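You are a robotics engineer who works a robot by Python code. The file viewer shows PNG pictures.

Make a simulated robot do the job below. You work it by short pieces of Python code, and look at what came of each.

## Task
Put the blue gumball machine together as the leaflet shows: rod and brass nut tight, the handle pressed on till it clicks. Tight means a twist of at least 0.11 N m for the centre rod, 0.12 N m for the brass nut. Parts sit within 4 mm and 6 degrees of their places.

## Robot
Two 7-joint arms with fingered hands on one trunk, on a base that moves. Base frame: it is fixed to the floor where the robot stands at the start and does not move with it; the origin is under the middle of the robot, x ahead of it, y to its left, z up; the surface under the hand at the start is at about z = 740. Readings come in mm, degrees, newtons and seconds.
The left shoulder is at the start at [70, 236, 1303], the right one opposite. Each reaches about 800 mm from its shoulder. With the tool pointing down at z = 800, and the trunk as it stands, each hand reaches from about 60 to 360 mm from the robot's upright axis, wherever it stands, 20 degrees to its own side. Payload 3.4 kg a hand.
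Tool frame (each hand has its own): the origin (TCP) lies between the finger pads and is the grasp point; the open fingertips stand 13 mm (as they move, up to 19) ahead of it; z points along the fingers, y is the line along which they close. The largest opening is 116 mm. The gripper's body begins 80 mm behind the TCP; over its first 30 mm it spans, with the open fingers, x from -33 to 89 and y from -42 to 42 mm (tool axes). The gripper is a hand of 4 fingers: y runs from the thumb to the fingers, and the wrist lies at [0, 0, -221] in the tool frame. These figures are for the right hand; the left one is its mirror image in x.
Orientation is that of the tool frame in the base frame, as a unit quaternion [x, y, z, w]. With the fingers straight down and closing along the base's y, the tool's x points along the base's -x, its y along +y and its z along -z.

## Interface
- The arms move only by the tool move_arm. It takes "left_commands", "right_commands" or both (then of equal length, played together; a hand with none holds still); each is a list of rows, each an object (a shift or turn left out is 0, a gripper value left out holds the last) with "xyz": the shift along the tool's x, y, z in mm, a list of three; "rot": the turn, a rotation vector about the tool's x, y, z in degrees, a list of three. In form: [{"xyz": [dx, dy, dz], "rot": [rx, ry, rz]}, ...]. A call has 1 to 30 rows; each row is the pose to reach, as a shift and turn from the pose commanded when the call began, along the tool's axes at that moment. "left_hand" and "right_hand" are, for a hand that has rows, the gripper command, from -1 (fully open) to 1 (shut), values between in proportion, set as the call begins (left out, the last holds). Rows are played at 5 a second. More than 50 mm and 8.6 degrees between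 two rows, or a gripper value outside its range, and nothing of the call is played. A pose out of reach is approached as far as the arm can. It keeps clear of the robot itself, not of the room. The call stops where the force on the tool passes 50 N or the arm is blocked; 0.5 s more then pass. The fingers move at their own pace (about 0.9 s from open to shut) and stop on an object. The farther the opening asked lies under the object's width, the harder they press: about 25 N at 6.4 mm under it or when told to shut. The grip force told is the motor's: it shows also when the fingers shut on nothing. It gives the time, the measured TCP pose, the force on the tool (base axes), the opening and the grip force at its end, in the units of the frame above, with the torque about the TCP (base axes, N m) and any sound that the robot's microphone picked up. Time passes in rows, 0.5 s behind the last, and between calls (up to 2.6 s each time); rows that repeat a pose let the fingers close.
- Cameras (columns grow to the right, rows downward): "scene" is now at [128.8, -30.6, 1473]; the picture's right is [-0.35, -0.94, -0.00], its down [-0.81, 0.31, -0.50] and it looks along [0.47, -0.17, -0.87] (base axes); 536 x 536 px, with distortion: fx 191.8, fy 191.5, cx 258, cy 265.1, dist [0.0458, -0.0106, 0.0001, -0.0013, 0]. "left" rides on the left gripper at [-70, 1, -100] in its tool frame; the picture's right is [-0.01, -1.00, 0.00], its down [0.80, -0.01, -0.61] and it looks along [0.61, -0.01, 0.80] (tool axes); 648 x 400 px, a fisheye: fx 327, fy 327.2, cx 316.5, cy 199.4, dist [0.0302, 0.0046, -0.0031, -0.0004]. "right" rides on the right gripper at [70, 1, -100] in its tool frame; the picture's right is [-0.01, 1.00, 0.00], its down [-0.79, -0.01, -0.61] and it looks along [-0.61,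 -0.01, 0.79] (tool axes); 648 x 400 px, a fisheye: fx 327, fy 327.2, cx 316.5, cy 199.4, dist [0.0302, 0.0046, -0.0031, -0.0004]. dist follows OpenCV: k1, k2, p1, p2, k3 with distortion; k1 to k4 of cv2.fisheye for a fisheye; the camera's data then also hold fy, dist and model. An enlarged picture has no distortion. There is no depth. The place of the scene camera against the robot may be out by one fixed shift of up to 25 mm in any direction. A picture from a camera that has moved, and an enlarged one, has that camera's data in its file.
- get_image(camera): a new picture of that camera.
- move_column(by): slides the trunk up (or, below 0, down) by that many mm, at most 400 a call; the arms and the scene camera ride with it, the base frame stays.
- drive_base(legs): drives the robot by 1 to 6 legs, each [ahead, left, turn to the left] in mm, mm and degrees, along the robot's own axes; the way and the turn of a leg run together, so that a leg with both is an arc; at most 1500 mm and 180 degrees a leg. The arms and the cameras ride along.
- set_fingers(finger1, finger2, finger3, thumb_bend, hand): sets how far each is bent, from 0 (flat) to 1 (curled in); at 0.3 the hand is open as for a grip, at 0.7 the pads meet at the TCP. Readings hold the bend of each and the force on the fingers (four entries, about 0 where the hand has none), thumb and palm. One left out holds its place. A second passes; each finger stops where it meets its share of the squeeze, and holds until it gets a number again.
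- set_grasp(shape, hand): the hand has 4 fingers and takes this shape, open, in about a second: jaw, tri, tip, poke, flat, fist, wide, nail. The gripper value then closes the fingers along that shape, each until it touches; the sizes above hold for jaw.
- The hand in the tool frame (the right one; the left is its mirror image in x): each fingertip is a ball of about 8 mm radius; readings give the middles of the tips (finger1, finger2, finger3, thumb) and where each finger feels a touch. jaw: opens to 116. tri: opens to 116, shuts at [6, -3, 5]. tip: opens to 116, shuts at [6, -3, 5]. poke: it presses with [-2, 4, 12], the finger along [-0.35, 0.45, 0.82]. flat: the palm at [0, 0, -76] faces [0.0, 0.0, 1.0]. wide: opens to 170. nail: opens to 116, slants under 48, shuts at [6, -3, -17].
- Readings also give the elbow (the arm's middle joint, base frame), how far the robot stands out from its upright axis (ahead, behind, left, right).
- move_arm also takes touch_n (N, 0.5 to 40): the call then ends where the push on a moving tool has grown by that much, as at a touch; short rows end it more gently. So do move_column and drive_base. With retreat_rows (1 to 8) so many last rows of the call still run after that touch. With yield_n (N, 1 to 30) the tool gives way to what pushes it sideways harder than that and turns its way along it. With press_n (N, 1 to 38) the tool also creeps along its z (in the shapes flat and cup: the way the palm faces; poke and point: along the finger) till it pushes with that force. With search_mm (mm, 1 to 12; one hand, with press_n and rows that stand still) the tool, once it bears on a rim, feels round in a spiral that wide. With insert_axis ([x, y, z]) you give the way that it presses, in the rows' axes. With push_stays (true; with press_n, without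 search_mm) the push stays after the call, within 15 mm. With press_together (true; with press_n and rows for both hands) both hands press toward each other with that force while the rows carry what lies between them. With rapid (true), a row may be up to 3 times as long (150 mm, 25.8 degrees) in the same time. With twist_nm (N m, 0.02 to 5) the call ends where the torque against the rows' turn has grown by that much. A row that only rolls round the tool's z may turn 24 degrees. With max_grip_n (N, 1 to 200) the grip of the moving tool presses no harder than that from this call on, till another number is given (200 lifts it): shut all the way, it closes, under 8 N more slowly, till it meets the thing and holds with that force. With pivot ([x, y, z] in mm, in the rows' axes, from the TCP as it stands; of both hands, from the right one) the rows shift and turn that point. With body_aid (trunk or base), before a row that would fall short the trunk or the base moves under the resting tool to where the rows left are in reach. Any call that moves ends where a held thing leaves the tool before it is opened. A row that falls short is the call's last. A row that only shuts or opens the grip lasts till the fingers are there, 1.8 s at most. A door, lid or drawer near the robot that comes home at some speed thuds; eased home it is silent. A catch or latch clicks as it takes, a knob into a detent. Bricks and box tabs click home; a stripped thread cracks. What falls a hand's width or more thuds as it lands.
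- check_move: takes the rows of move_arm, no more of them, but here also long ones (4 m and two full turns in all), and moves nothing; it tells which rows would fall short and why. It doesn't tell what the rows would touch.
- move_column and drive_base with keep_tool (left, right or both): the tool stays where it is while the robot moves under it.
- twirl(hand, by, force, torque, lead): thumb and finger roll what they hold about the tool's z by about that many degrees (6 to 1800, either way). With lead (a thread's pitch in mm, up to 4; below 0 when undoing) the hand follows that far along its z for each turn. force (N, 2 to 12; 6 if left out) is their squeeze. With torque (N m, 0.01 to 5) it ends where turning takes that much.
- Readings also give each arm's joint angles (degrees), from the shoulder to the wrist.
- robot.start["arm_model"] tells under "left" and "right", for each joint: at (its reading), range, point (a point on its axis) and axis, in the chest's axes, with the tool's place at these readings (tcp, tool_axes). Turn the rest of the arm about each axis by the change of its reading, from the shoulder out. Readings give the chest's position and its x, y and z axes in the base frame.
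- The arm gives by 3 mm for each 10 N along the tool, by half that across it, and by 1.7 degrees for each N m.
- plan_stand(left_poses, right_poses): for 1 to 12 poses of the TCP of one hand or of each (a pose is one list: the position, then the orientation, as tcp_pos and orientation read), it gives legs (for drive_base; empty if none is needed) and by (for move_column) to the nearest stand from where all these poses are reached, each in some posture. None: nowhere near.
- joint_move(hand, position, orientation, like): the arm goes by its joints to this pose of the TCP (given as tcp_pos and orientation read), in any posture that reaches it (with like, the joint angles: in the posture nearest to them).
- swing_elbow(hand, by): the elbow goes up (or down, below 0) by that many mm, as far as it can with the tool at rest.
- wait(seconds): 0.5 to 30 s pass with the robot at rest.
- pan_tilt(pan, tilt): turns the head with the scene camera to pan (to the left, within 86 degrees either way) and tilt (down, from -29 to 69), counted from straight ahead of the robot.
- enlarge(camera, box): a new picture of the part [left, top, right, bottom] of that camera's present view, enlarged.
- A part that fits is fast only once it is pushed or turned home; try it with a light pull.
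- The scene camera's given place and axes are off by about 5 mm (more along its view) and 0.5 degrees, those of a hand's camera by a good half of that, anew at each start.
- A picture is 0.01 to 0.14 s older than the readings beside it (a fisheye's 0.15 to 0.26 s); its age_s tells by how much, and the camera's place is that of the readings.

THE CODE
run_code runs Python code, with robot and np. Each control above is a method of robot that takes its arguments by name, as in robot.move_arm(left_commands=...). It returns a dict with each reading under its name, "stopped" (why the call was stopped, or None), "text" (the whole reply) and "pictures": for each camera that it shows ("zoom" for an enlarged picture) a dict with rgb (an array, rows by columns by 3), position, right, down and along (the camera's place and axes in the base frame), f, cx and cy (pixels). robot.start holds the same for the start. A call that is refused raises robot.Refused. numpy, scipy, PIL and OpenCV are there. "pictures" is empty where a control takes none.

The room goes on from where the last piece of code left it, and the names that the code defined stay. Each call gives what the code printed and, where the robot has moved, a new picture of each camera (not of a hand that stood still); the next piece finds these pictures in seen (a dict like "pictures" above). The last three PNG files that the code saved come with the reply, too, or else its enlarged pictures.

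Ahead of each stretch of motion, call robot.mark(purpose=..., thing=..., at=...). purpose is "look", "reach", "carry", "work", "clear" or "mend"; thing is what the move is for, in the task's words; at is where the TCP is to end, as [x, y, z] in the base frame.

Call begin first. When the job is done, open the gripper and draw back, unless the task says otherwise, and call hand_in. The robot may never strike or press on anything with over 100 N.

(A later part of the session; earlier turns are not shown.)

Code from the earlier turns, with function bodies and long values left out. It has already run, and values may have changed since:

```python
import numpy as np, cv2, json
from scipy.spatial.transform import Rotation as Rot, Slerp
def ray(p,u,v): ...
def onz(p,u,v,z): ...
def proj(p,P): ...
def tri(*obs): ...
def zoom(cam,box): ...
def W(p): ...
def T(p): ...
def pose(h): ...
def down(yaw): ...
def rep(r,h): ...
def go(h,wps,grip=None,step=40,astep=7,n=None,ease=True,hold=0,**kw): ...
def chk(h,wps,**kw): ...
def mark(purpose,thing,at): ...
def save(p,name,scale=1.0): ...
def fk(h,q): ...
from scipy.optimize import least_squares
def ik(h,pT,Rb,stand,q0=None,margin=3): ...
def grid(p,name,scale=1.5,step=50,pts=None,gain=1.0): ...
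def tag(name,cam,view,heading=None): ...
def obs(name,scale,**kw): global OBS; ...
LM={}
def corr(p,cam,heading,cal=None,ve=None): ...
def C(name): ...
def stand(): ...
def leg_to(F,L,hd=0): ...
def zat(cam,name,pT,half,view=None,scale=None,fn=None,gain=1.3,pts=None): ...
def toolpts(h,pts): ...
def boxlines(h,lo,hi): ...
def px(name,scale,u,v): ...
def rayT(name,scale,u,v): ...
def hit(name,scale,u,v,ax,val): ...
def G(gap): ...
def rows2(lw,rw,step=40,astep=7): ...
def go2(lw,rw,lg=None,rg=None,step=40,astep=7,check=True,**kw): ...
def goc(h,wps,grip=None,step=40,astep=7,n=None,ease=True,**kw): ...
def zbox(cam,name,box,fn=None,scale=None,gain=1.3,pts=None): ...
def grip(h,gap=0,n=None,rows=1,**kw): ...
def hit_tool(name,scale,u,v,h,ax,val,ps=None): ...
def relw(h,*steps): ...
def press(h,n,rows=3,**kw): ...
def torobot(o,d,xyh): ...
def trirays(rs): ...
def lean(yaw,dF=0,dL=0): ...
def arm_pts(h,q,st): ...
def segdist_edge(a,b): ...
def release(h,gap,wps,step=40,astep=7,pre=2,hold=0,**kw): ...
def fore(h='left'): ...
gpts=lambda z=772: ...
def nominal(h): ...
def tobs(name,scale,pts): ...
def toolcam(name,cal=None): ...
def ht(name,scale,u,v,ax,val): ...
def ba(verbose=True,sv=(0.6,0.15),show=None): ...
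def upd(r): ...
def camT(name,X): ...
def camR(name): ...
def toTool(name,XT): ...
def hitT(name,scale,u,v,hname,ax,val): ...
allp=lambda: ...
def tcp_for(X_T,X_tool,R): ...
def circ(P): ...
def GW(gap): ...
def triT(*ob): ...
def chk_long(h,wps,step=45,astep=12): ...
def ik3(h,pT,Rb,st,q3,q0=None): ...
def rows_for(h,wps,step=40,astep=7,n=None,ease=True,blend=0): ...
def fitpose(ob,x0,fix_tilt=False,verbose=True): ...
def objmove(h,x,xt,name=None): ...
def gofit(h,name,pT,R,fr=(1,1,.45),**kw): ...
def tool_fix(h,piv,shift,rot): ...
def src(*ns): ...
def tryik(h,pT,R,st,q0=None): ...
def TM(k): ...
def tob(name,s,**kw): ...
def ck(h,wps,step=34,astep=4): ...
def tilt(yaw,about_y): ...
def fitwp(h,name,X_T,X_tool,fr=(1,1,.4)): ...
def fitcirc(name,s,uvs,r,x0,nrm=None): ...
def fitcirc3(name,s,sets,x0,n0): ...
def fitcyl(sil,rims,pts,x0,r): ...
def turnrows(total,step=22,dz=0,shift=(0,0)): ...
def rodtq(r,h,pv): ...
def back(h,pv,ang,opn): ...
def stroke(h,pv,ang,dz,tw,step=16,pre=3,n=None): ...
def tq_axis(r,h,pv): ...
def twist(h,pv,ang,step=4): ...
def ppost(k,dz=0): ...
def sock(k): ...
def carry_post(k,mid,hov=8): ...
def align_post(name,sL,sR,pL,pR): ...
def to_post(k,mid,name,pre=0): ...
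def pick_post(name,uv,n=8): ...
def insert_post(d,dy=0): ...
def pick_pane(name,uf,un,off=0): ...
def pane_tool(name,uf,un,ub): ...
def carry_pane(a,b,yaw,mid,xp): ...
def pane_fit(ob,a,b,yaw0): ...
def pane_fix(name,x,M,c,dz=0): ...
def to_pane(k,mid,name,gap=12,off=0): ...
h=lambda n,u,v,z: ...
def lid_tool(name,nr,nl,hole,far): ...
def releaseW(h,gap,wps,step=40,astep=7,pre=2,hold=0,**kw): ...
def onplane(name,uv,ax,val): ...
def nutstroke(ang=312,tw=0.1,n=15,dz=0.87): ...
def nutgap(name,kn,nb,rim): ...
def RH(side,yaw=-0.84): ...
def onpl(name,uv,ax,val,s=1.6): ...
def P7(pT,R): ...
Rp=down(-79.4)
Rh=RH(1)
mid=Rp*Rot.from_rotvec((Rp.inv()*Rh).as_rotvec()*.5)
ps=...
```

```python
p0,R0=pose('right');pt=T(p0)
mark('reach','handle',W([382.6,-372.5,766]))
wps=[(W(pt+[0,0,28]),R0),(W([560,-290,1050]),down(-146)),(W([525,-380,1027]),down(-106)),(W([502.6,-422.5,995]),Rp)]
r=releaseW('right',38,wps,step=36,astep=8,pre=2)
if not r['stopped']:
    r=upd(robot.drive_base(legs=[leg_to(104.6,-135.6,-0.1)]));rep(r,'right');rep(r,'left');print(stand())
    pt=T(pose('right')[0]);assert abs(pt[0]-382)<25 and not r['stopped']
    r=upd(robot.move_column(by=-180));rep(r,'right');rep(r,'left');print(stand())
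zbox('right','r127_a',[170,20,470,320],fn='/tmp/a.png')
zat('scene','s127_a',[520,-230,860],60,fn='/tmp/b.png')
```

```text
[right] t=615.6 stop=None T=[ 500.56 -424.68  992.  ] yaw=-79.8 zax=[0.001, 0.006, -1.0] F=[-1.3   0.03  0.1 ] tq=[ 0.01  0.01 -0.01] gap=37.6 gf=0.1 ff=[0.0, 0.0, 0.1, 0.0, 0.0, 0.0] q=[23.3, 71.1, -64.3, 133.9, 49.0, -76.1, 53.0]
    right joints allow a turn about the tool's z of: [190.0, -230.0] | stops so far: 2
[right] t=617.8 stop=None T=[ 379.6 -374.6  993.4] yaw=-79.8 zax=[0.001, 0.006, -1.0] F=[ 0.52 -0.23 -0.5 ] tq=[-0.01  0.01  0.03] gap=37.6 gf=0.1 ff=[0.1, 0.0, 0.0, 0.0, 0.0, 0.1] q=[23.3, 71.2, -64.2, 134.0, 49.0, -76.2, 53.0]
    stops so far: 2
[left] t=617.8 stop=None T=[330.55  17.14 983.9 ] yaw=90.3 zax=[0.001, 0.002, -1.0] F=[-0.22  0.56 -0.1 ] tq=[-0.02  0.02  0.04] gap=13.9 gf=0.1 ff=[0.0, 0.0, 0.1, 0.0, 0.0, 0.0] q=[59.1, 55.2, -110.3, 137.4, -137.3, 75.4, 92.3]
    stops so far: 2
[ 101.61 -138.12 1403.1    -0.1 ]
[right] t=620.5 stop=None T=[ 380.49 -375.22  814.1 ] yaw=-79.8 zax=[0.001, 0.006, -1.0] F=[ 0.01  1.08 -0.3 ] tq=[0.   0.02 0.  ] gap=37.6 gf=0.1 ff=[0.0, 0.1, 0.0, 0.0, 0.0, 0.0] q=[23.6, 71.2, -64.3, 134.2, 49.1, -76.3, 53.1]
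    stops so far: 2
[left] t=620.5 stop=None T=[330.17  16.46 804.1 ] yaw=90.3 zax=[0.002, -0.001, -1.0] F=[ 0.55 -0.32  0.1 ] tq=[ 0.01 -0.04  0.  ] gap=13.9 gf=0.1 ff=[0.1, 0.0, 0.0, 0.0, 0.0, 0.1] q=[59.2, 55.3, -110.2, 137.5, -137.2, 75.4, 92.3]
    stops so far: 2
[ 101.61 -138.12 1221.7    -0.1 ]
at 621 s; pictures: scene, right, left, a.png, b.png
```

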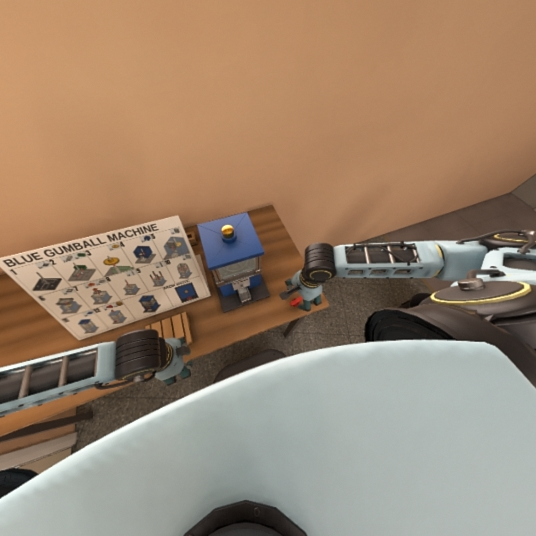

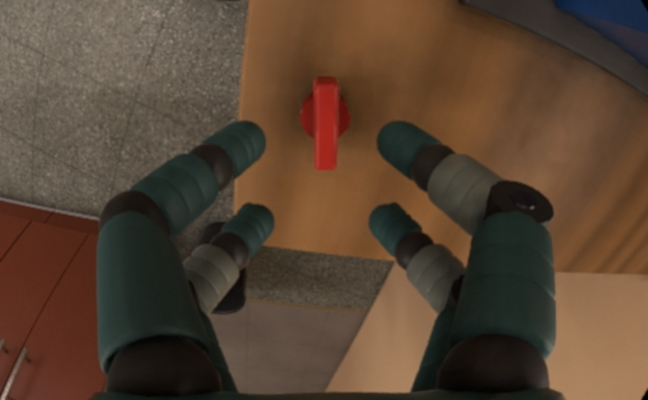

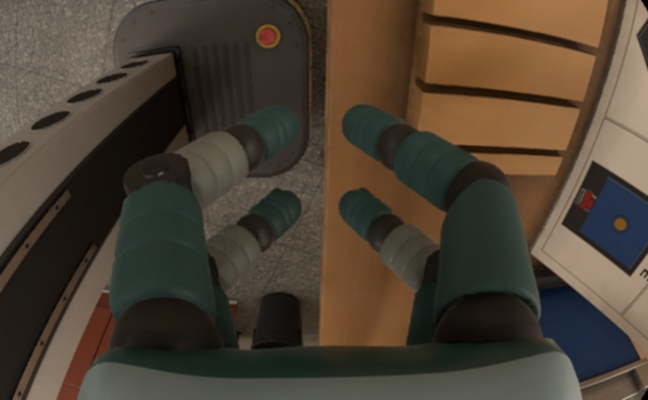

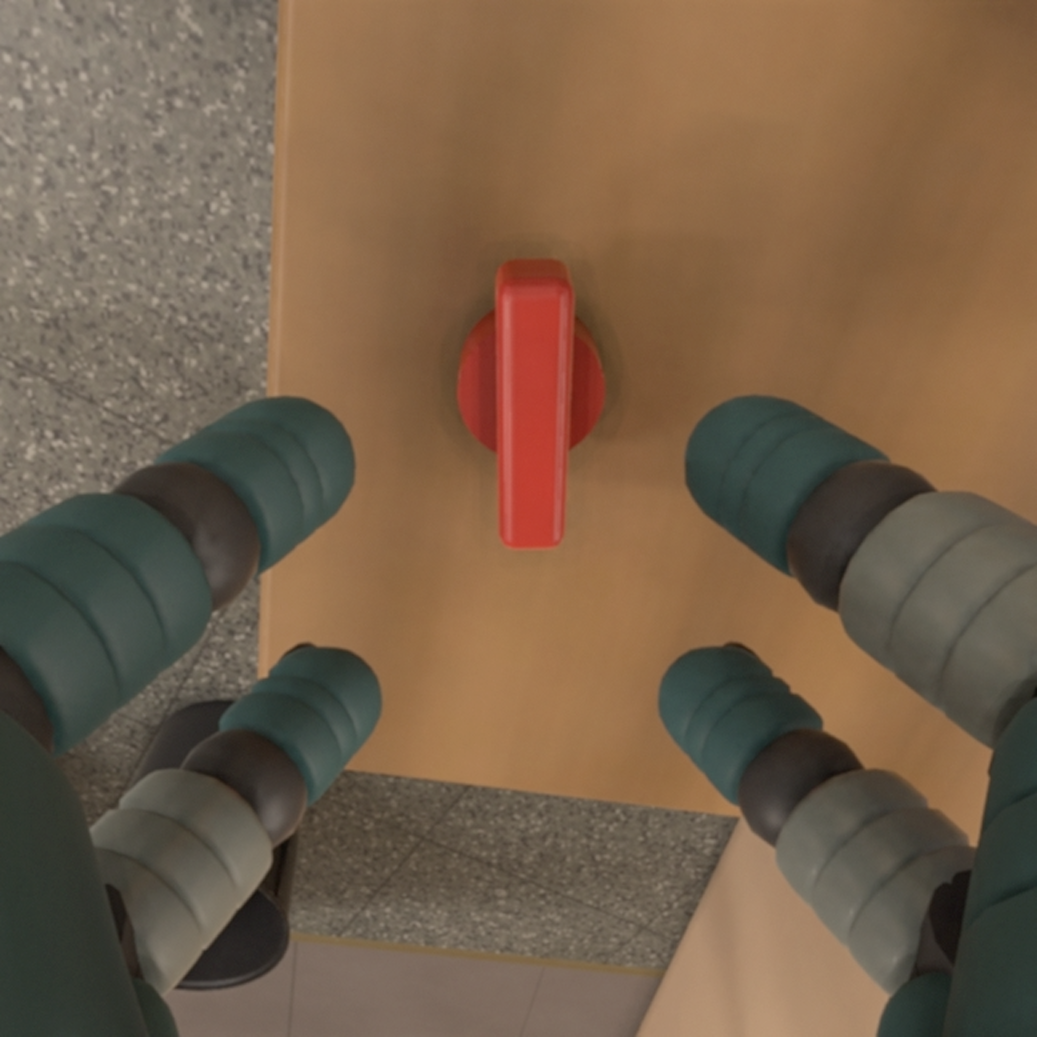

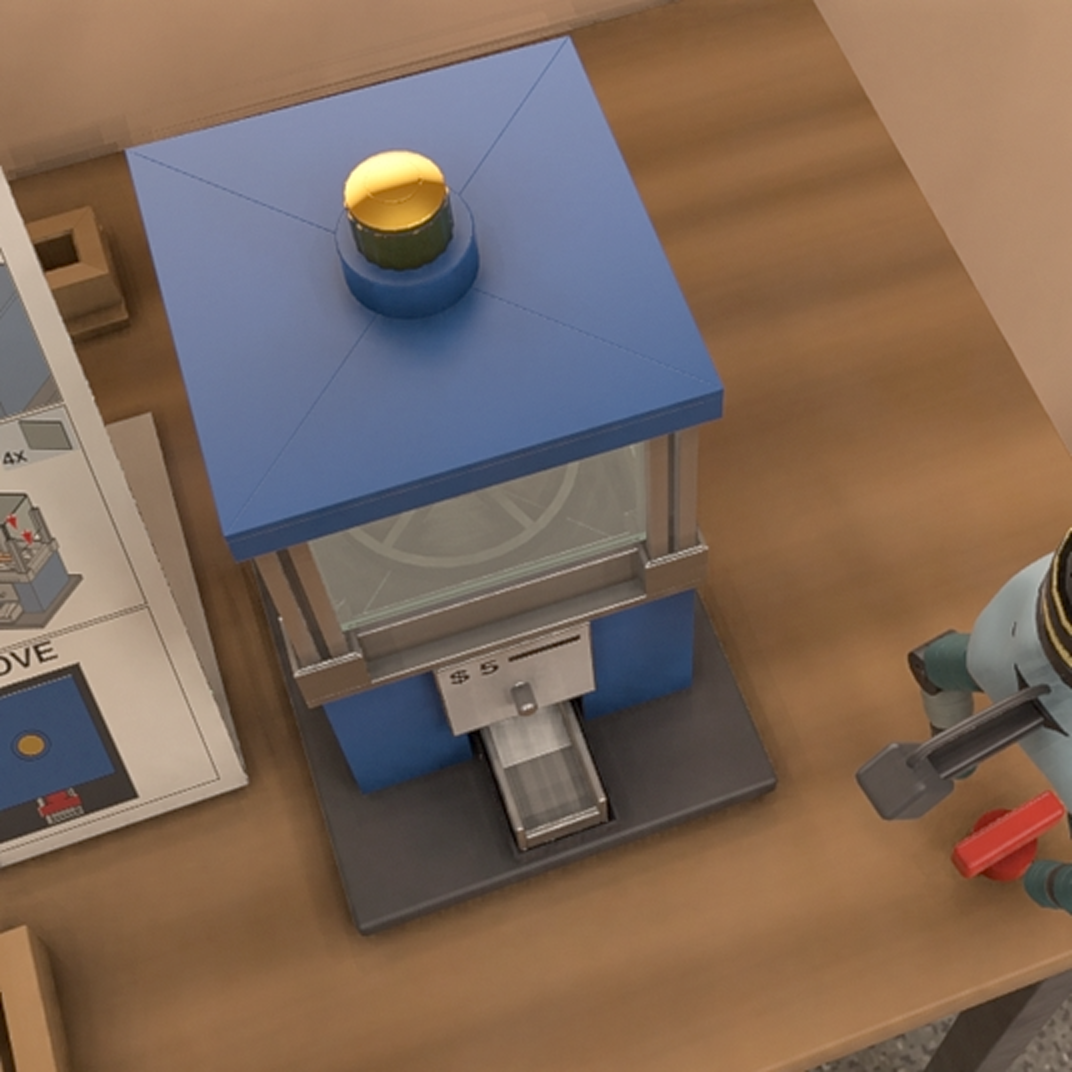

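```python
for zt in (46,47.1,48.5):
    a,b=onpl('r127_a',(535.5,283),2,zt+.8),onpl('r127_a',(532.5,547),2,zt+.8)
    print(zt,a,b,'len',np.linalg.norm(a-b).round(1),'mid',((a+b)/2).round(1),'ang',np.degrees(np.arctan2((a-b)[1],(a-b)[0])).round(2),'w',(onpl('r127_a',(573,330),2,zt+1.5)-onpl('r127_a',(496,330),2,zt+1.5))[1])
print(fitcirc('r127_a',1.6,[(457,392),(605,388),(470,428),(592,428),(495,449),(572,447)],13,[0,0,60],[0,0,1]))
print(camT('r127_a',[0,0,0]))
obs('s127_a',2,pl_nl=(361,931),pl_nr=(777,783),SNL_nl=(294,676),SNR_nr=(709,548))
ba(sv=(1.1,0.15),verbose=False)
xL=fitpose([('s127_a',2,(226,540),[-75,75,0]),('s127_a',2,(723,390),[-75,-75,0]),('s127_a',2,(125,150),[75,75,0]),('s127_a',2,(569,36),[75,-75,0])],[557,-210,983])
Rp=down(-79.4)
def wp_carry(pe): return [(W([384,-371,800]),Rp),(W([392,-335,835]),Rp*Rot.from_rotvec((Rp.inv()*Rh).as_rotvec()*.33)),(W([402,-270,838]),Rp*Rot.from_rotvec((Rp.inv()*Rh).as_rotvec()*.7)),(pe+W([-18,-6,2]),Rh),(pe,Rh)]
print(ck('right',[(W([382.6,-372.5,766]),Rp)]+wp_carry(W([430,-208.5,820.5]))+[(W([462,-209,820.5]),Rh)]))
```

```text
46 [26.2  2.6 46.8] [-19.6   2.8  46.8] len 45.8 mid [ 3.3  2.7 46.8] ang -0.25 w 11.7
47.1 [25.9  2.6 47.9] [-20.3   2.9  47.9] len 46.2 mid [ 2.8  2.8 47.9] ang -0.37 w 11.8
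48.5 [25.5  2.7 49.3] [-21.2   2.9  49.3] len 46.7 mid [ 2.2  2.8 49.3] ang -0.25 w 11.899999999999999
(array([ 2.66,  2.72, 62.59]), np.float64(0.14))
[ 381.08 -375.43  814.35]
pose [ 557.48 -210.18  982.82   -0.26   -0.6    -0.93] res [0.3 0.4 0.3 0.3]
28 right hand would fall short: row 10, 11, 12 (row 10: joint 4 at its end (1 is at the shoulder); short by 8.0 mm and 4.0 degrees; another posture of the arm reaches the la
False
at 621 s; pictures: scene
```

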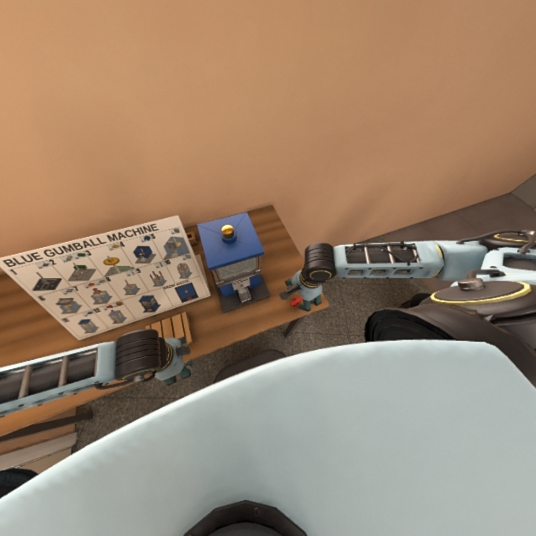

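```python
p0,R0=pose('right');d=np.array([2.5,3.1,48.8])
R1=R0*Rot.from_rotvec(np.radians([0,0,-0.3]))
r=goc('right',[(p0+R0.apply(d*[1,1,.4]),R1),(p0+R0.apply(d),R1)],grip=GW(28),step=9,touch_n=5)
zbox('right','r128_a',[200,60,440,300],fn='/tmp/a.png')
zat('scene','s128_c',[478,-210,822],16,fn='/tmp/b.png')
```

```text
[right] t=623.2 stop=None T=[ 384.29 -373.41  765.1 ] yaw=-79.4 zax=[-0.002, 0.005, -1.0] F=[ 0.23  0.52 -0.1 ] tq=[-0.02 -0.02  0.  ] gap=27.9 gf=0.1 ff=[0.0, 0.0, 0.0, 0.0, 0.0, 0.1] q=[20.8, 65.5, -67.2, 125.6, 43.6, -72.2, 51.2]
    right joints allow a turn about the tool's z of: [190.0, -230.0] | stops so far: 2
at 623 s; pictures: scene, right, a.png, b.png
```

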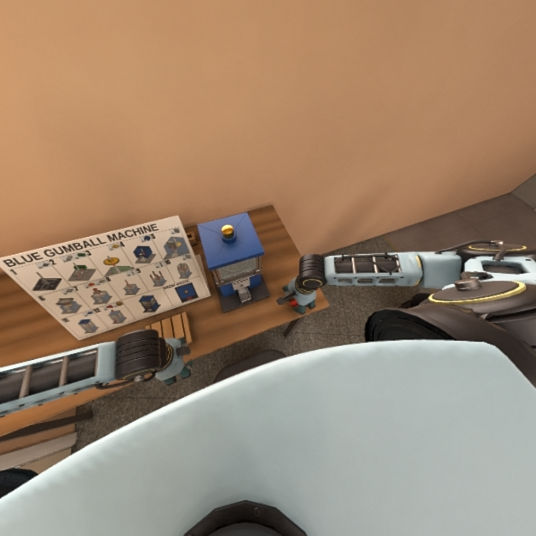

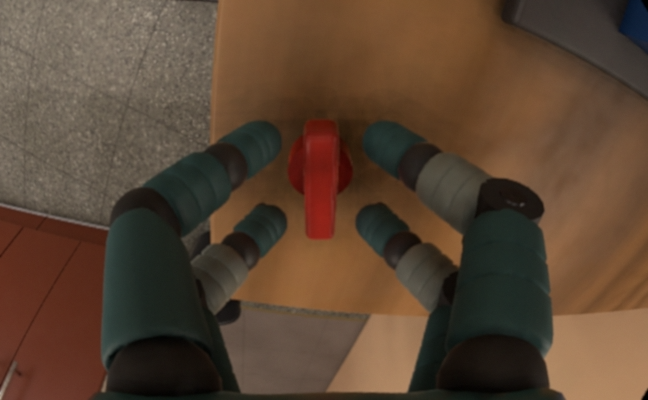

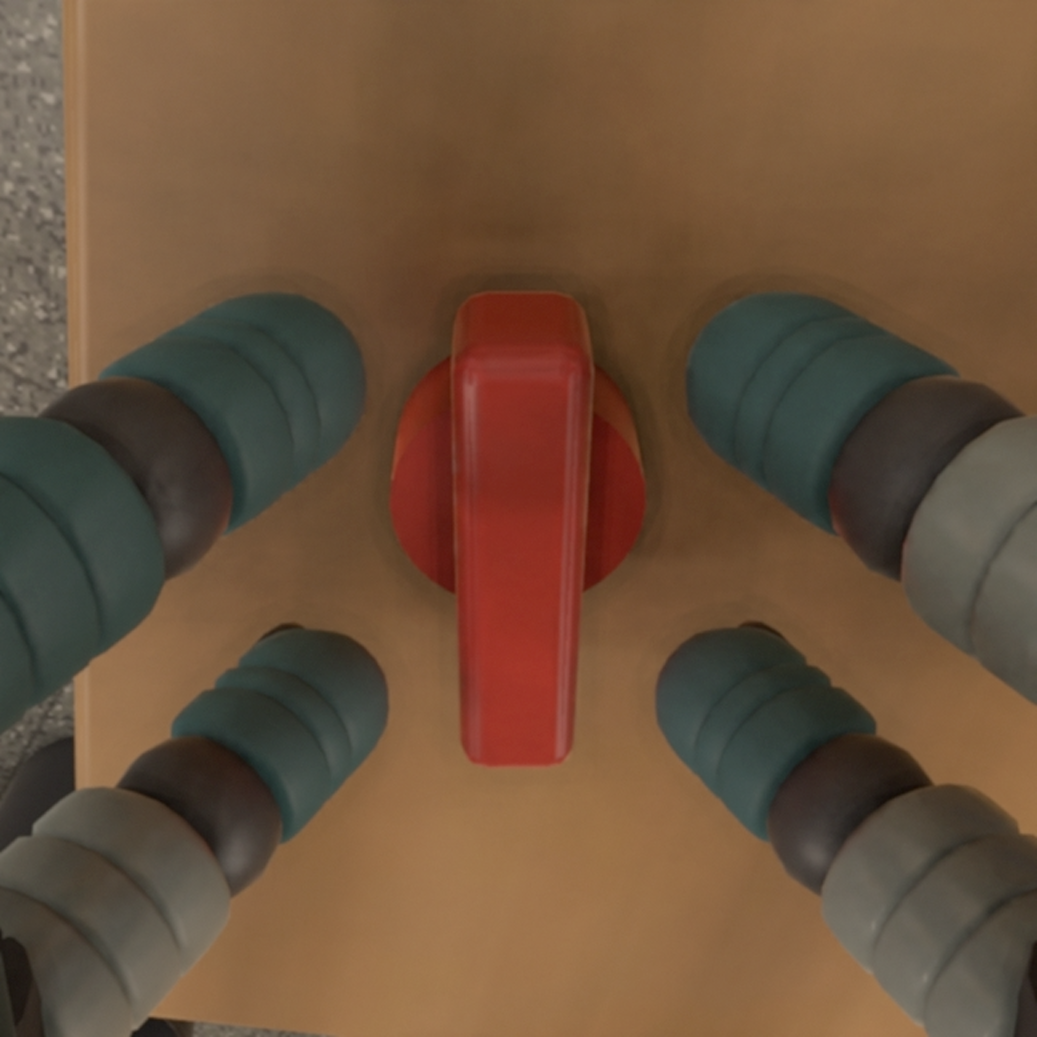

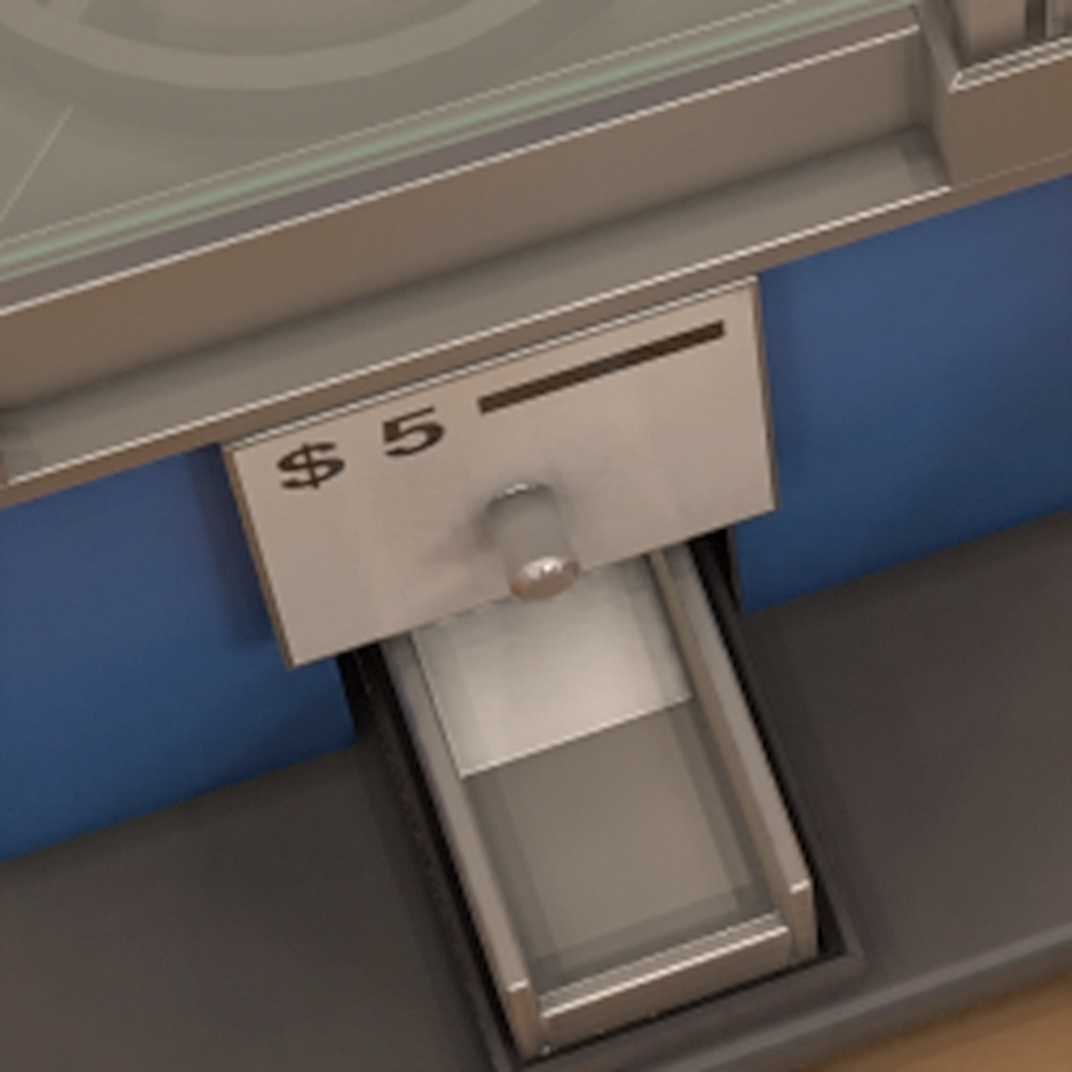

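```python
for zt in (-2,-0.7,0.5):
    a,b=onpl('r128_a',(523,364),2,zt+.8),onpl('r128_a',(517,765),2,zt+.8)
    print(zt,a,b,'len',np.linalg.norm(a-b).round(1),'mid',((a+b)/2).round(1),'w',(onpl('r128_a',(593,400),2,zt+1.5)-onpl('r128_a',(452,400),2,zt+1.5))[1].round(1))
hub=[(390,493),(646,493),(405,548),(631,548),(455,594),(585,594),(410,432),(627,432)]
print(fitcirc('r128_a',1.6,hub,13,[0,0,13],[0,0,1]))
a,b=onpl('r128_a',(523,364),2,0.1),onpl('r128_a',(517,765),2,0.1);m=(a+b)/2
assert abs(m[0])<1.6 and abs(m[1]+.5)<1.5
r=upd(robot.move_arm(right_commands=[{'xyz':[0,0,0]}]*4,right_hand=1.0,max_grip_n=24));rep(r,'right');print(r['right_fingertips'],r['right_touch'])
zbox('right','r129_a',[200,60,440,300],fn='/tmp/a.png')
```

```text
-2 [23.1 -0.5 -1.2] [-22.3  -0.8  -1.2] len 45.4 mid [ 0.4 -0.6 -1.2] w 11.8
-0.7 [22.5 -0.4  0.1] [-23.5  -0.7   0.1] len 46.0 mid [-0.5 -0.6  0.1] w 11.9
0.5 [21.9 -0.4  1.3] [-24.7  -0.7   1.3] len 46.6 mid [-1.4 -0.6  1.3] w 12.1
(array([ 1.48, -0.56, 11.65]), np.float64(0.37))
[right] t=624.8 stop=None T=[ 384.16 -373.36  764.9 ] yaw=-79.4 zax=[-0.002, 0.005, -1.0] F=[ 0.32  0.55 -0.5 ] tq=[-0.    0.01  0.02] gap=8.3 gf=24.0 ff=[21.5, 21.7, 21.1, 0.0, 22.2, 0.0] q=[20.8, 65.5, -67.3, 125.6, 43.6, -72.2, 51.2]
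    right joints allow a turn about the tool's z of: [190.0, -230.0] | stops so far: 2
[[18.9, 13.5, 4.0], [-18.7, 11.1, 3.9], [-19.4, -10.1, 4.1], [17.9, -9.7, 3.0]] [[18.8, 8.0, 3.6], [-18.7, 5.5, 3.8], [-19.4, -5.8, 4.2], [18.4, -3.4, 4.2]]
at 625 s; pictures: scene, right, a.png
```

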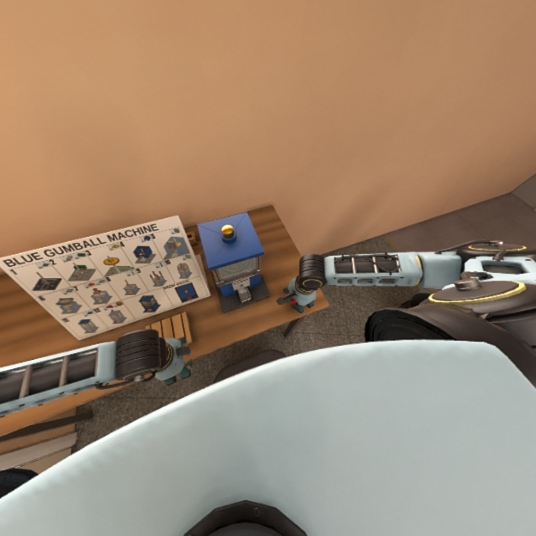

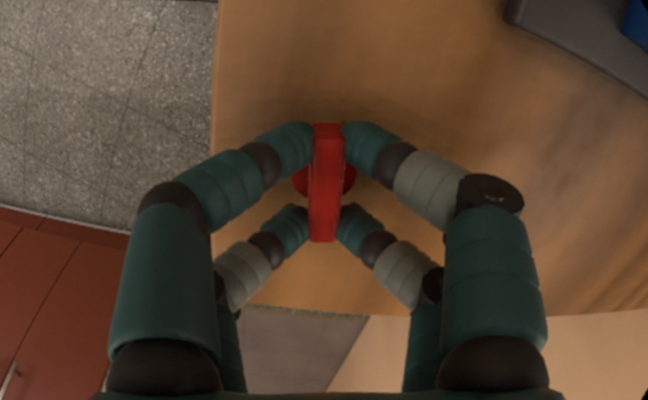

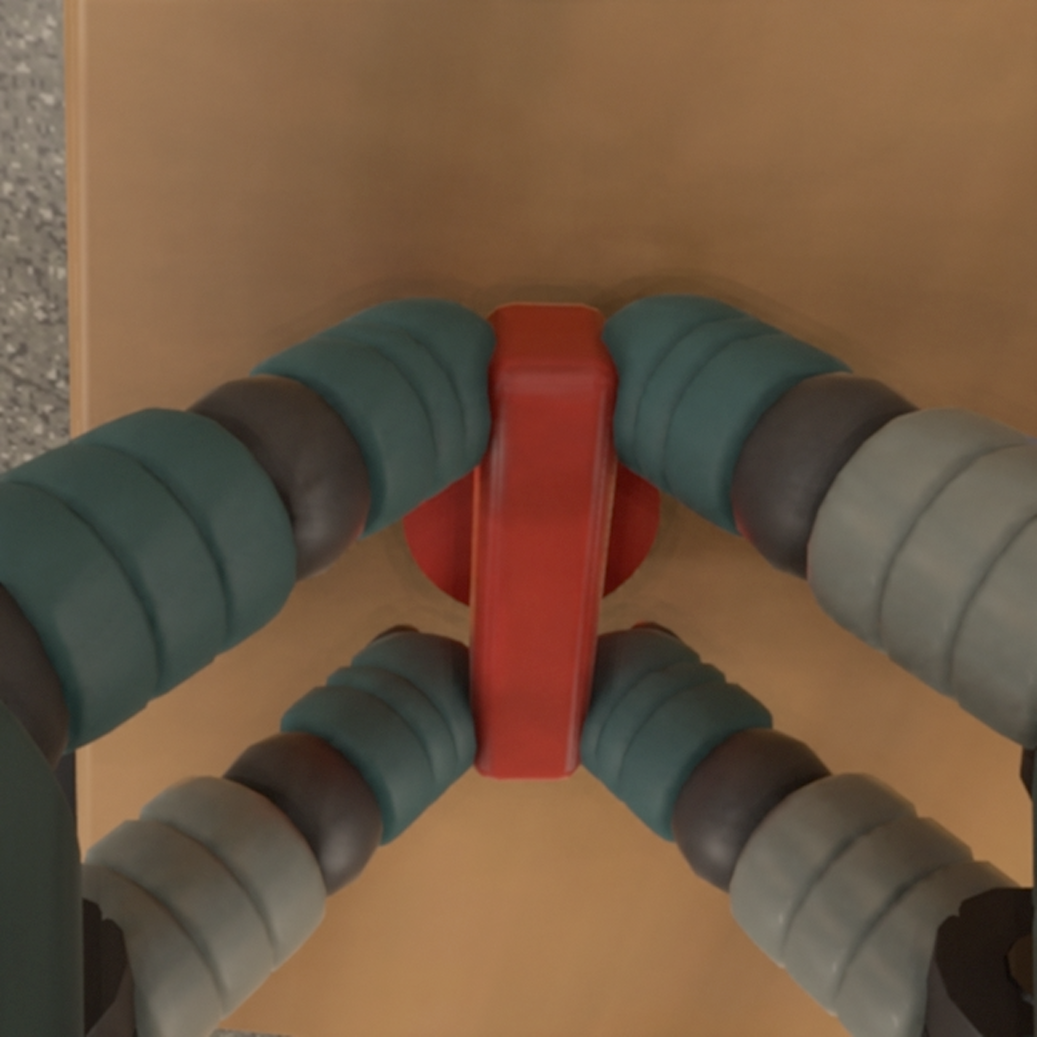

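```python
obs('s128_c',2,U_tl=(231,450),U_tr=(756,279),U_bl=(293,666),U_br=(777,509),U_tip=(545,579),U_cl=(517,987),U_cr=(799,886),SNR_nl=(953,88))
obs('l104_s',1.6,U_bl=(538,113),U_br=(473,565),U_tip=(397,636),U_cl=(12,62),U_cr=(14,318))
obs('s126_c',2,U_bl=(245,428),U_br=(667,268),U_tr=(651,172),U_tip=(466,391),U_cl=(443,717),U_cr=(687,612),SNR_nl=(818,57))
obs('l102_b',1.6,U_cl=(155,300),U_cr=(176,540),U_tip=(336,468))
obs('s104_a',2,U_bl=(563,950),U_br=(740,889),U_tr=(732,845),U_tl=(541,909),U_tip=(655,932))
ba(sv=(1.1,0.15),verbose=False)
for k in LM:
    if k.startswith('U_'): print(k,LM[k].round(2))
a,b=onpl('r129_a',(555,376),2,-0.4),onpl('r129_a',(527,777),2,-0.4)
angH=np.degrees(np.arctan2((a-b)[1],(a-b)[0]));cH=(a+b)/2;print(a,b,cH,angH)
print(onpl('r129_a',(403,505),2,12),onpl('r129_a',(661,505),2,12),onpl('r129_a',(470,606),2,12),onpl('r129_a',(603,598),2,12))
print(fitcirc('r129_a',1.6,[(403,510),(661,505),(470,606),(603,598),(420,562),(645,560)],13,[0,0,13],[0,0,1]))
```

```text
U_tl [ 484.55 -180.33  850.82]
U_tr [ 482.87 -237.4   853.74]
U_bl [ 482.3  -180.35  796.48]
U_br [ 481.29 -237.08  798.02]
U_tip [ 472.06 -208.4   821.23]
U_cl [ 443.4  -192.88  781.86]
U_cr [ 443.58 -226.09  782.19]
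[21.7  2.2 -0.4] [-24.8   0.3  -0.4] [-1.55  1.25 -0.4 ] 2.3398162994461447
[  1.1 -12.1  12. ] [ 1.  13.8 12. ] [-11.6  -5.6  12. ] [-10.7   8.5  12. ]
(array([-0.39,  0.83, 12.21]), np.float64(0.13))
at 625 s; pictures: none, as the robot has not moved
```

```python
Rh1=Rh*Rot.from_rotvec(np.radians([0,0,-2.3]))
hubT=np.array([-0.9,0.9,24.4])
axF=np.array([np.cos(np.radians(-0.84)),np.sin(np.radians(-0.84)),0])
pe=tcp_for(LM['U_tip']-10*axF,hubT,Rh1);print(T(pe))
p0,R0=pose('right');rv=(R0.inv()*Rh1).as_rotvec();Rm=lambda f:R0*Rot.from_rotvec(rv*f)
wps=[(W([386,-373,785]),Rm(0.03)),(W([402,-342,803]),Rm(.33)),(W([408,-282,816]),Rm(.7)),(pe+W([-22,-10,0]),Rh1),(pe+W([-8,0,0]),Rh1),(pe,Rh1)]
assert ck('right',wps+[(pe+W([24,0,0]),Rh1)])
mark('carry','handle',pe+W([20.5,0,0]))
r=go('right',wps,step=24,astep=6,hold=3);print(r['right_touch'],T(r['right_elbow']))
zbox('right','r130_a',[200,60,440,300],fn='/tmp/a.png')
zat('scene','s130_c',[468,-210,822],16,fn='/tmp/b.png')
zbox('right','r130_b',[170,0,470,200],fn='/tmp/c.png')
```

```text
[ 437.68 -207.03  820.3 ]
26 every row is in reach
[right] t=629.8 stop=None T=[ 437.22 -206.06  818.1 ] yaw=-2.9 zax=[1.0, -0.02, -0.001] F=[ 0.17  0.39 -0.2 ] tq=[-0.02 -0.02 -0.02] gap=8.2 gf=24.0 ff=[21.8, 21.7, 20.8, 0.0, 22.8, 0.0] q=[1.2, 25.8, -83.9, 92.6, -88.1, -84.5, 110.8]
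    right joints allow a turn about the tool's z of: [60.0, -280.0] | stops so far: 2
[[19.2, 7.3, 3.6], [-18.0, 6.0, 4.6], [-19.0, -6.0, 4.1], [18.5, -3.8, 3.1]] [ 180.23 -468.86  963.9 ]
at 630 s; pictures: scene, right, a.png, b.png, c.png
```

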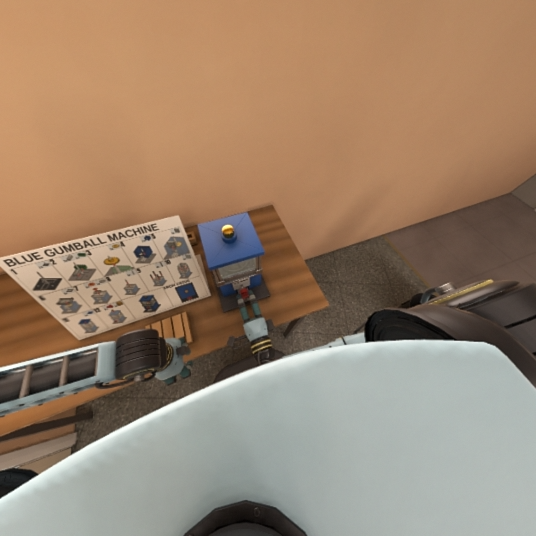

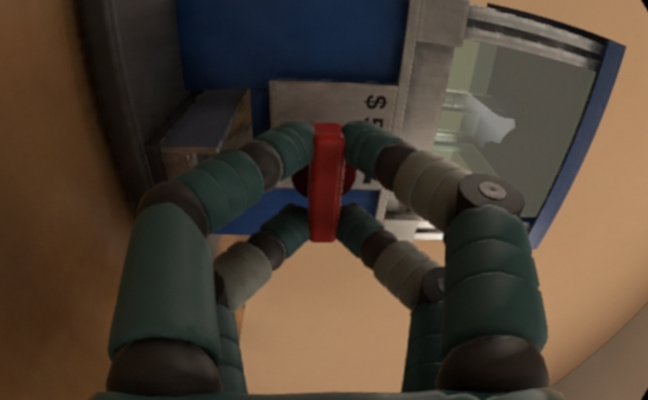

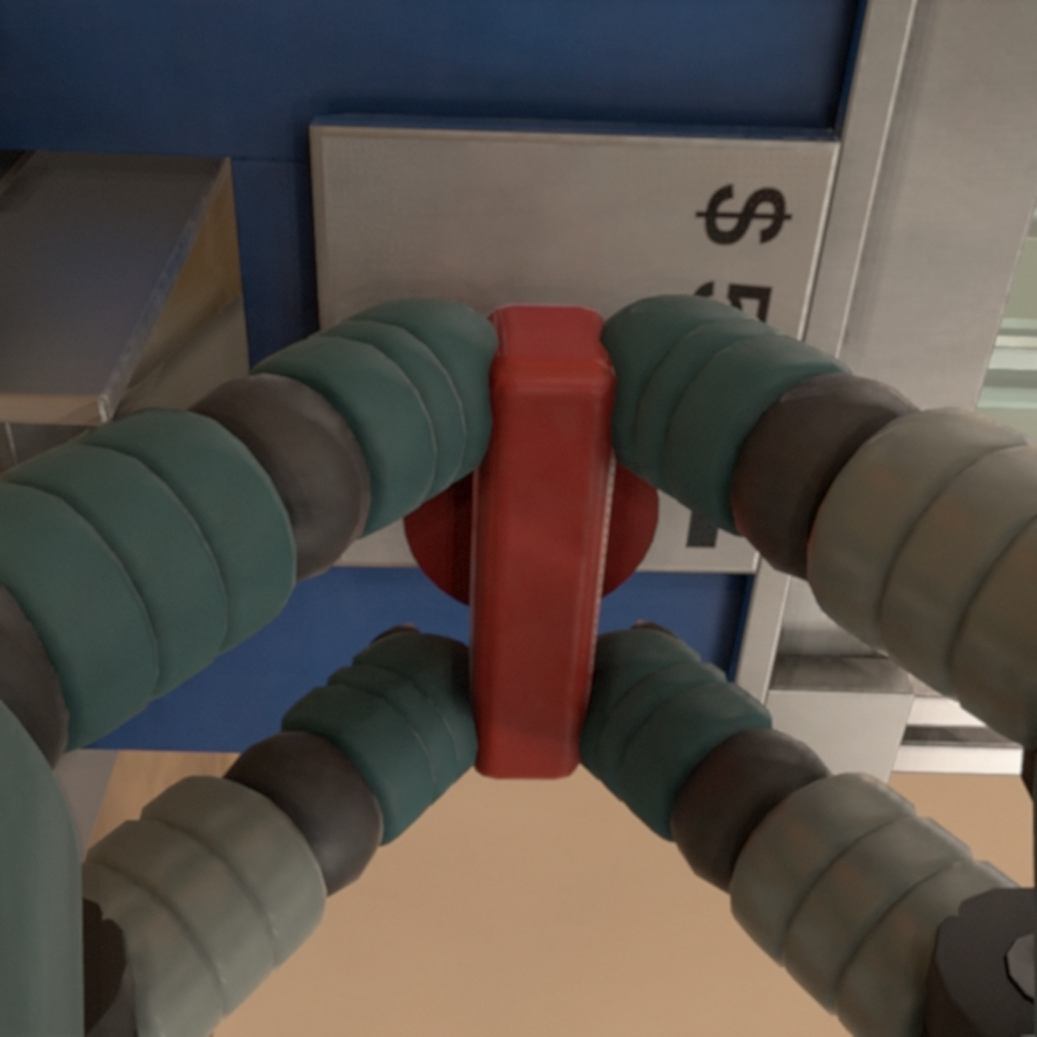

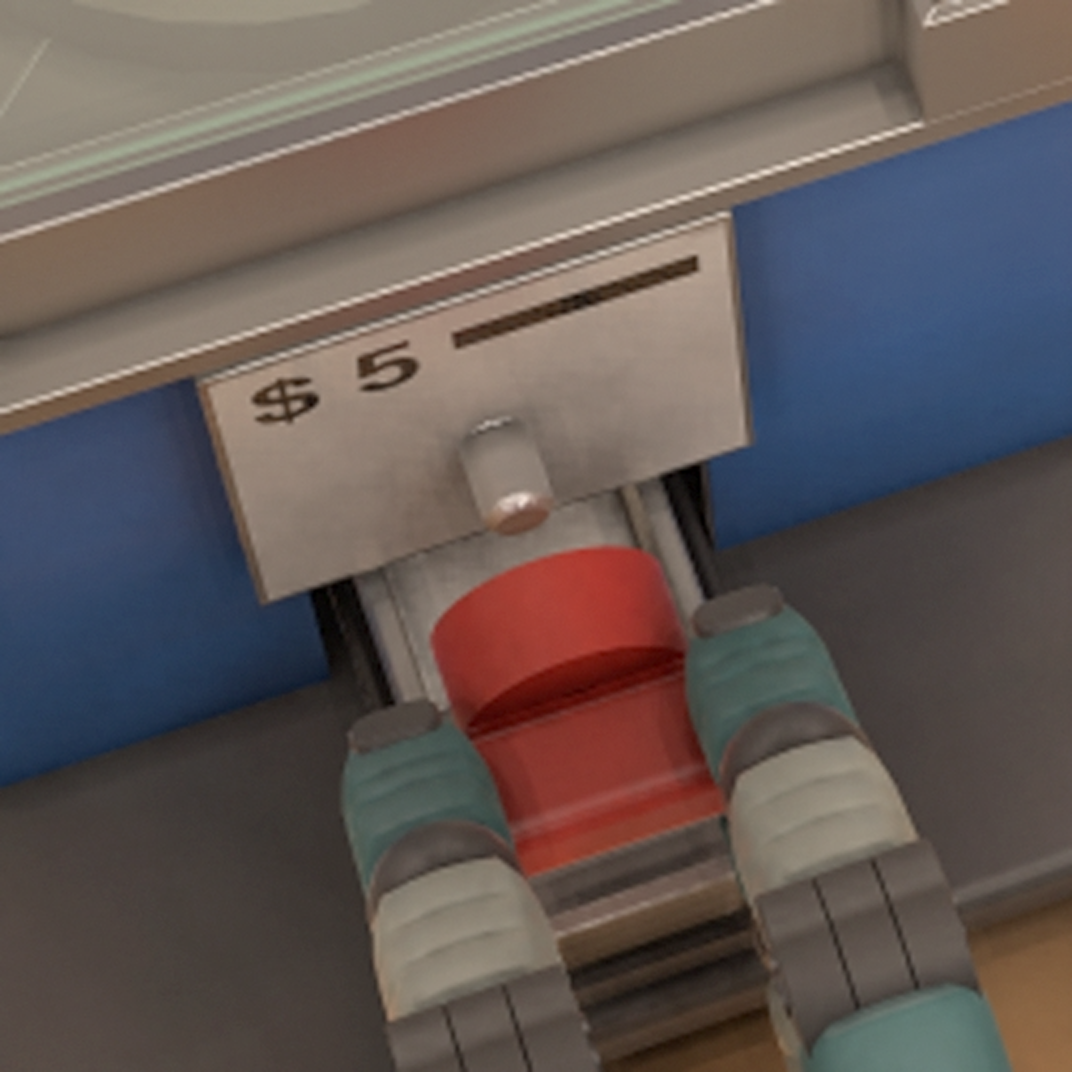

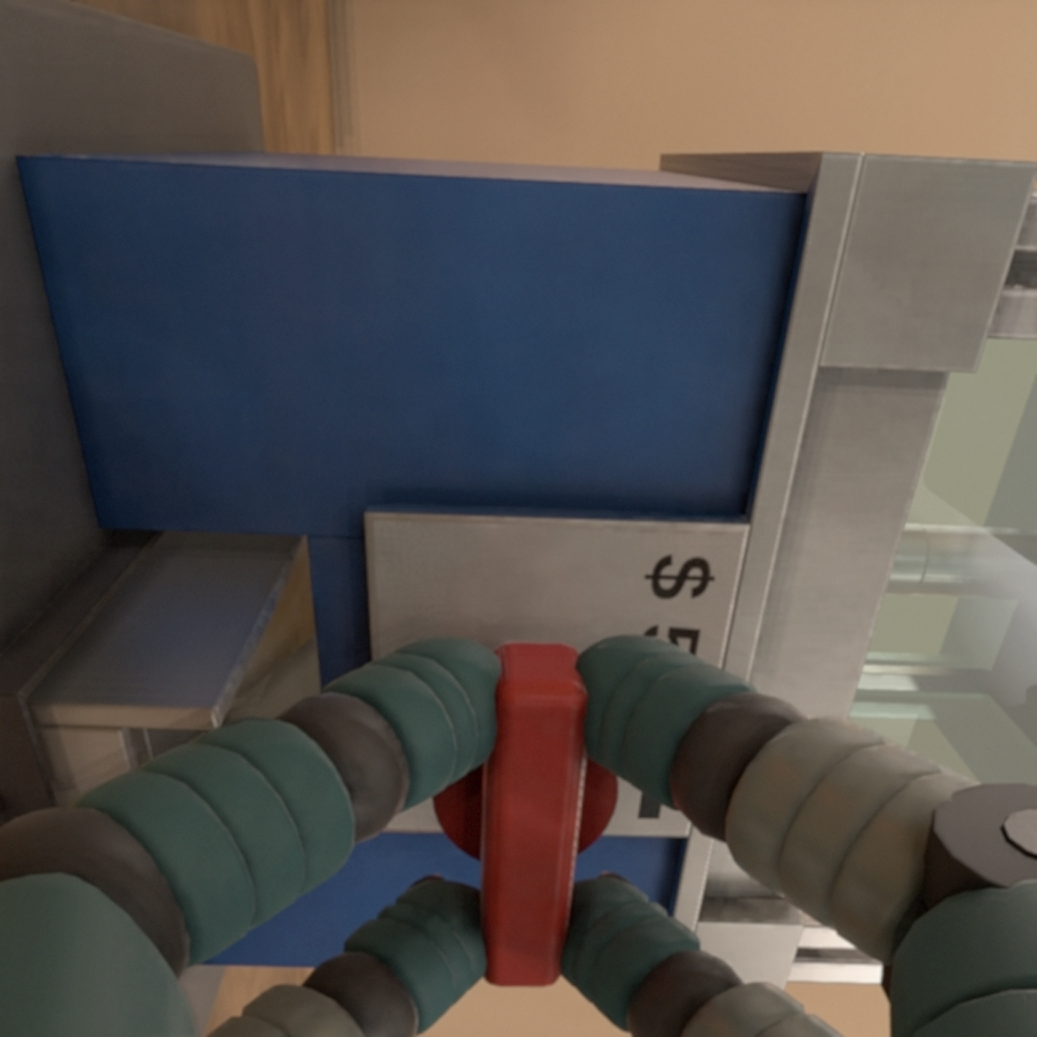

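```python
obs('r130_a',1.6,U_bl=(312,127),U_tl=(838,142),U_tr=(755,573),U_cl=(104,408))
obs('r130_b',1.6,SNL_nl=(1036,162),SNL_nr=(977,371))
obs('s130_c',2,U_tl=(203,383),U_tr=(731,213),U_bl=(266,603),U_br=(751,443),U_tip=(519,514))
ba(sv=(1.1,0.15),verbose=False)
for k in LM:
    if k.startswith('U_'): print(k,LM[k].round(2))
print('tcp',camT('r130_a',[0,0,0]),'shaft in tool',toTool('r130_a',LM['U_tip']))
cc,e=fitcirc('r130_a',1.6,[(403,510),(658,505),(470,606),(603,598),(420,562),(644,558)],13,[0,0,13],[0,0,1]);print('hub back',cc,e)
hb=camT('r130_a',hubT);print('hub face by hand cam',hb)
# hub rim in the head camera: front rim (upper arc) and back rim
def rimfit(name,uvs,F):
    P=np.array([hit(name,2,*uv,0,F) for uv in uvs])
    s=least_squares(lambda c:np.linalg.norm(P[:,1:]-c,axis=1)-13,[-208,820]);return s.x.round(2),np.abs(s.fun).max().round(2)
front=[(432,640),(455,603),(500,575),(560,553),(610,546),(650,555)];backr=[(468,727),(500,693),(560,662),(620,647),(680,653)]
for dF in(-1,0,1): print(dF,rimfit('s130_c',front,hb[0]+dF),rimfit('s130_c',backr,hb[0]+dF-12.4))
print('sides at shaft height',hit('s130_c',2,445,685,2,hb[2]),hit('s130_c',2,674,598,2,hb[2]))
```

```text
U_tl [ 483.52 -180.04  853.08]
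U_tr [ 482.79 -237.5   853.28]
U_bl [ 482.31 -180.16  795.87]
U_br [ 481.27 -237.05  797.3 ]
U_tip [ 472.08 -208.33  820.6 ]
U_cl [ 443.37 -192.82  781.15]
U_cr [ 443.56 -226.04  781.49]
tcp [ 437.09 -206.72  819.56] shaft in tool [-1.03  1.04 35.02]
hub back [-1.34  0.77 13.75] 0.15
hub face by hand cam [ 461.47 -208.02  820.46]
-1 (array([-207.52,  821.98]), np.float64(0.38)) (array([-207.07,  823.73]), np.float64(0.52))
0 (array([-207.67,  819.57]), np.float64(0.34)) (array([-207.24,  821.2 ]), np.float64(0.49))
1 (array([-207.83,  817.17]), np.float64(0.3)) (array([-207.41,  818.67]), np.float64(0.46))
sides at shaft height [ 456.34 -194.86  820.46] [ 457.26 -220.84  820.46]
at 630 s; pictures: none, as the robot has not moved
```

```python
p0,R0=pose('right')
mark('work','handle',p0+R0.apply([0,0,21]))
rows=[{'xyz':[-0.3,0.1,z]} for z in np.arange(2,22.1,2).tolist()]
r=upd(robot.move_arm(right_commands=rows,touch_n=4));rep(r,'right');print([l for l in r['text'].split('\n') if 'sound' in l or 'heard' in l or 'click' in l],r['right_touch'])
zbox('right','r131_a',[200,60,440,300],fn='/tmp/a.png')
zat('scene','s131_c',[468,-210,822],16,fn='/tmp/b.png')
```

```text
[right] t=632.3 stop=None T=[ 456.93 -207.06  820.1 ] yaw=-6.5 zax=[1.0, -0.02, -0.004] F=[-1.64 -0.21 -1.8 ] tq=[0.02 0.02 0.  ] gap=8.3 gf=23.9 ff=[21.4, 22.6, 22.6, 0.0, 22.9, 0.1] q=[2.8, 25.5, -82.4, 92.3, -86.5, -82.4, 110.6]
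    right joints allow a turn about the tool's z of: [60.0, -280.0] | stops so far: 2
[] [[18.9, 7.7, 4.0], [-17.9, 5.5, 3.9], [-18.5, -6.2, 4.7], [17.5, -3.6, 4.4]]
at 632 s; pictures: scene, right, a.png, b.png
```

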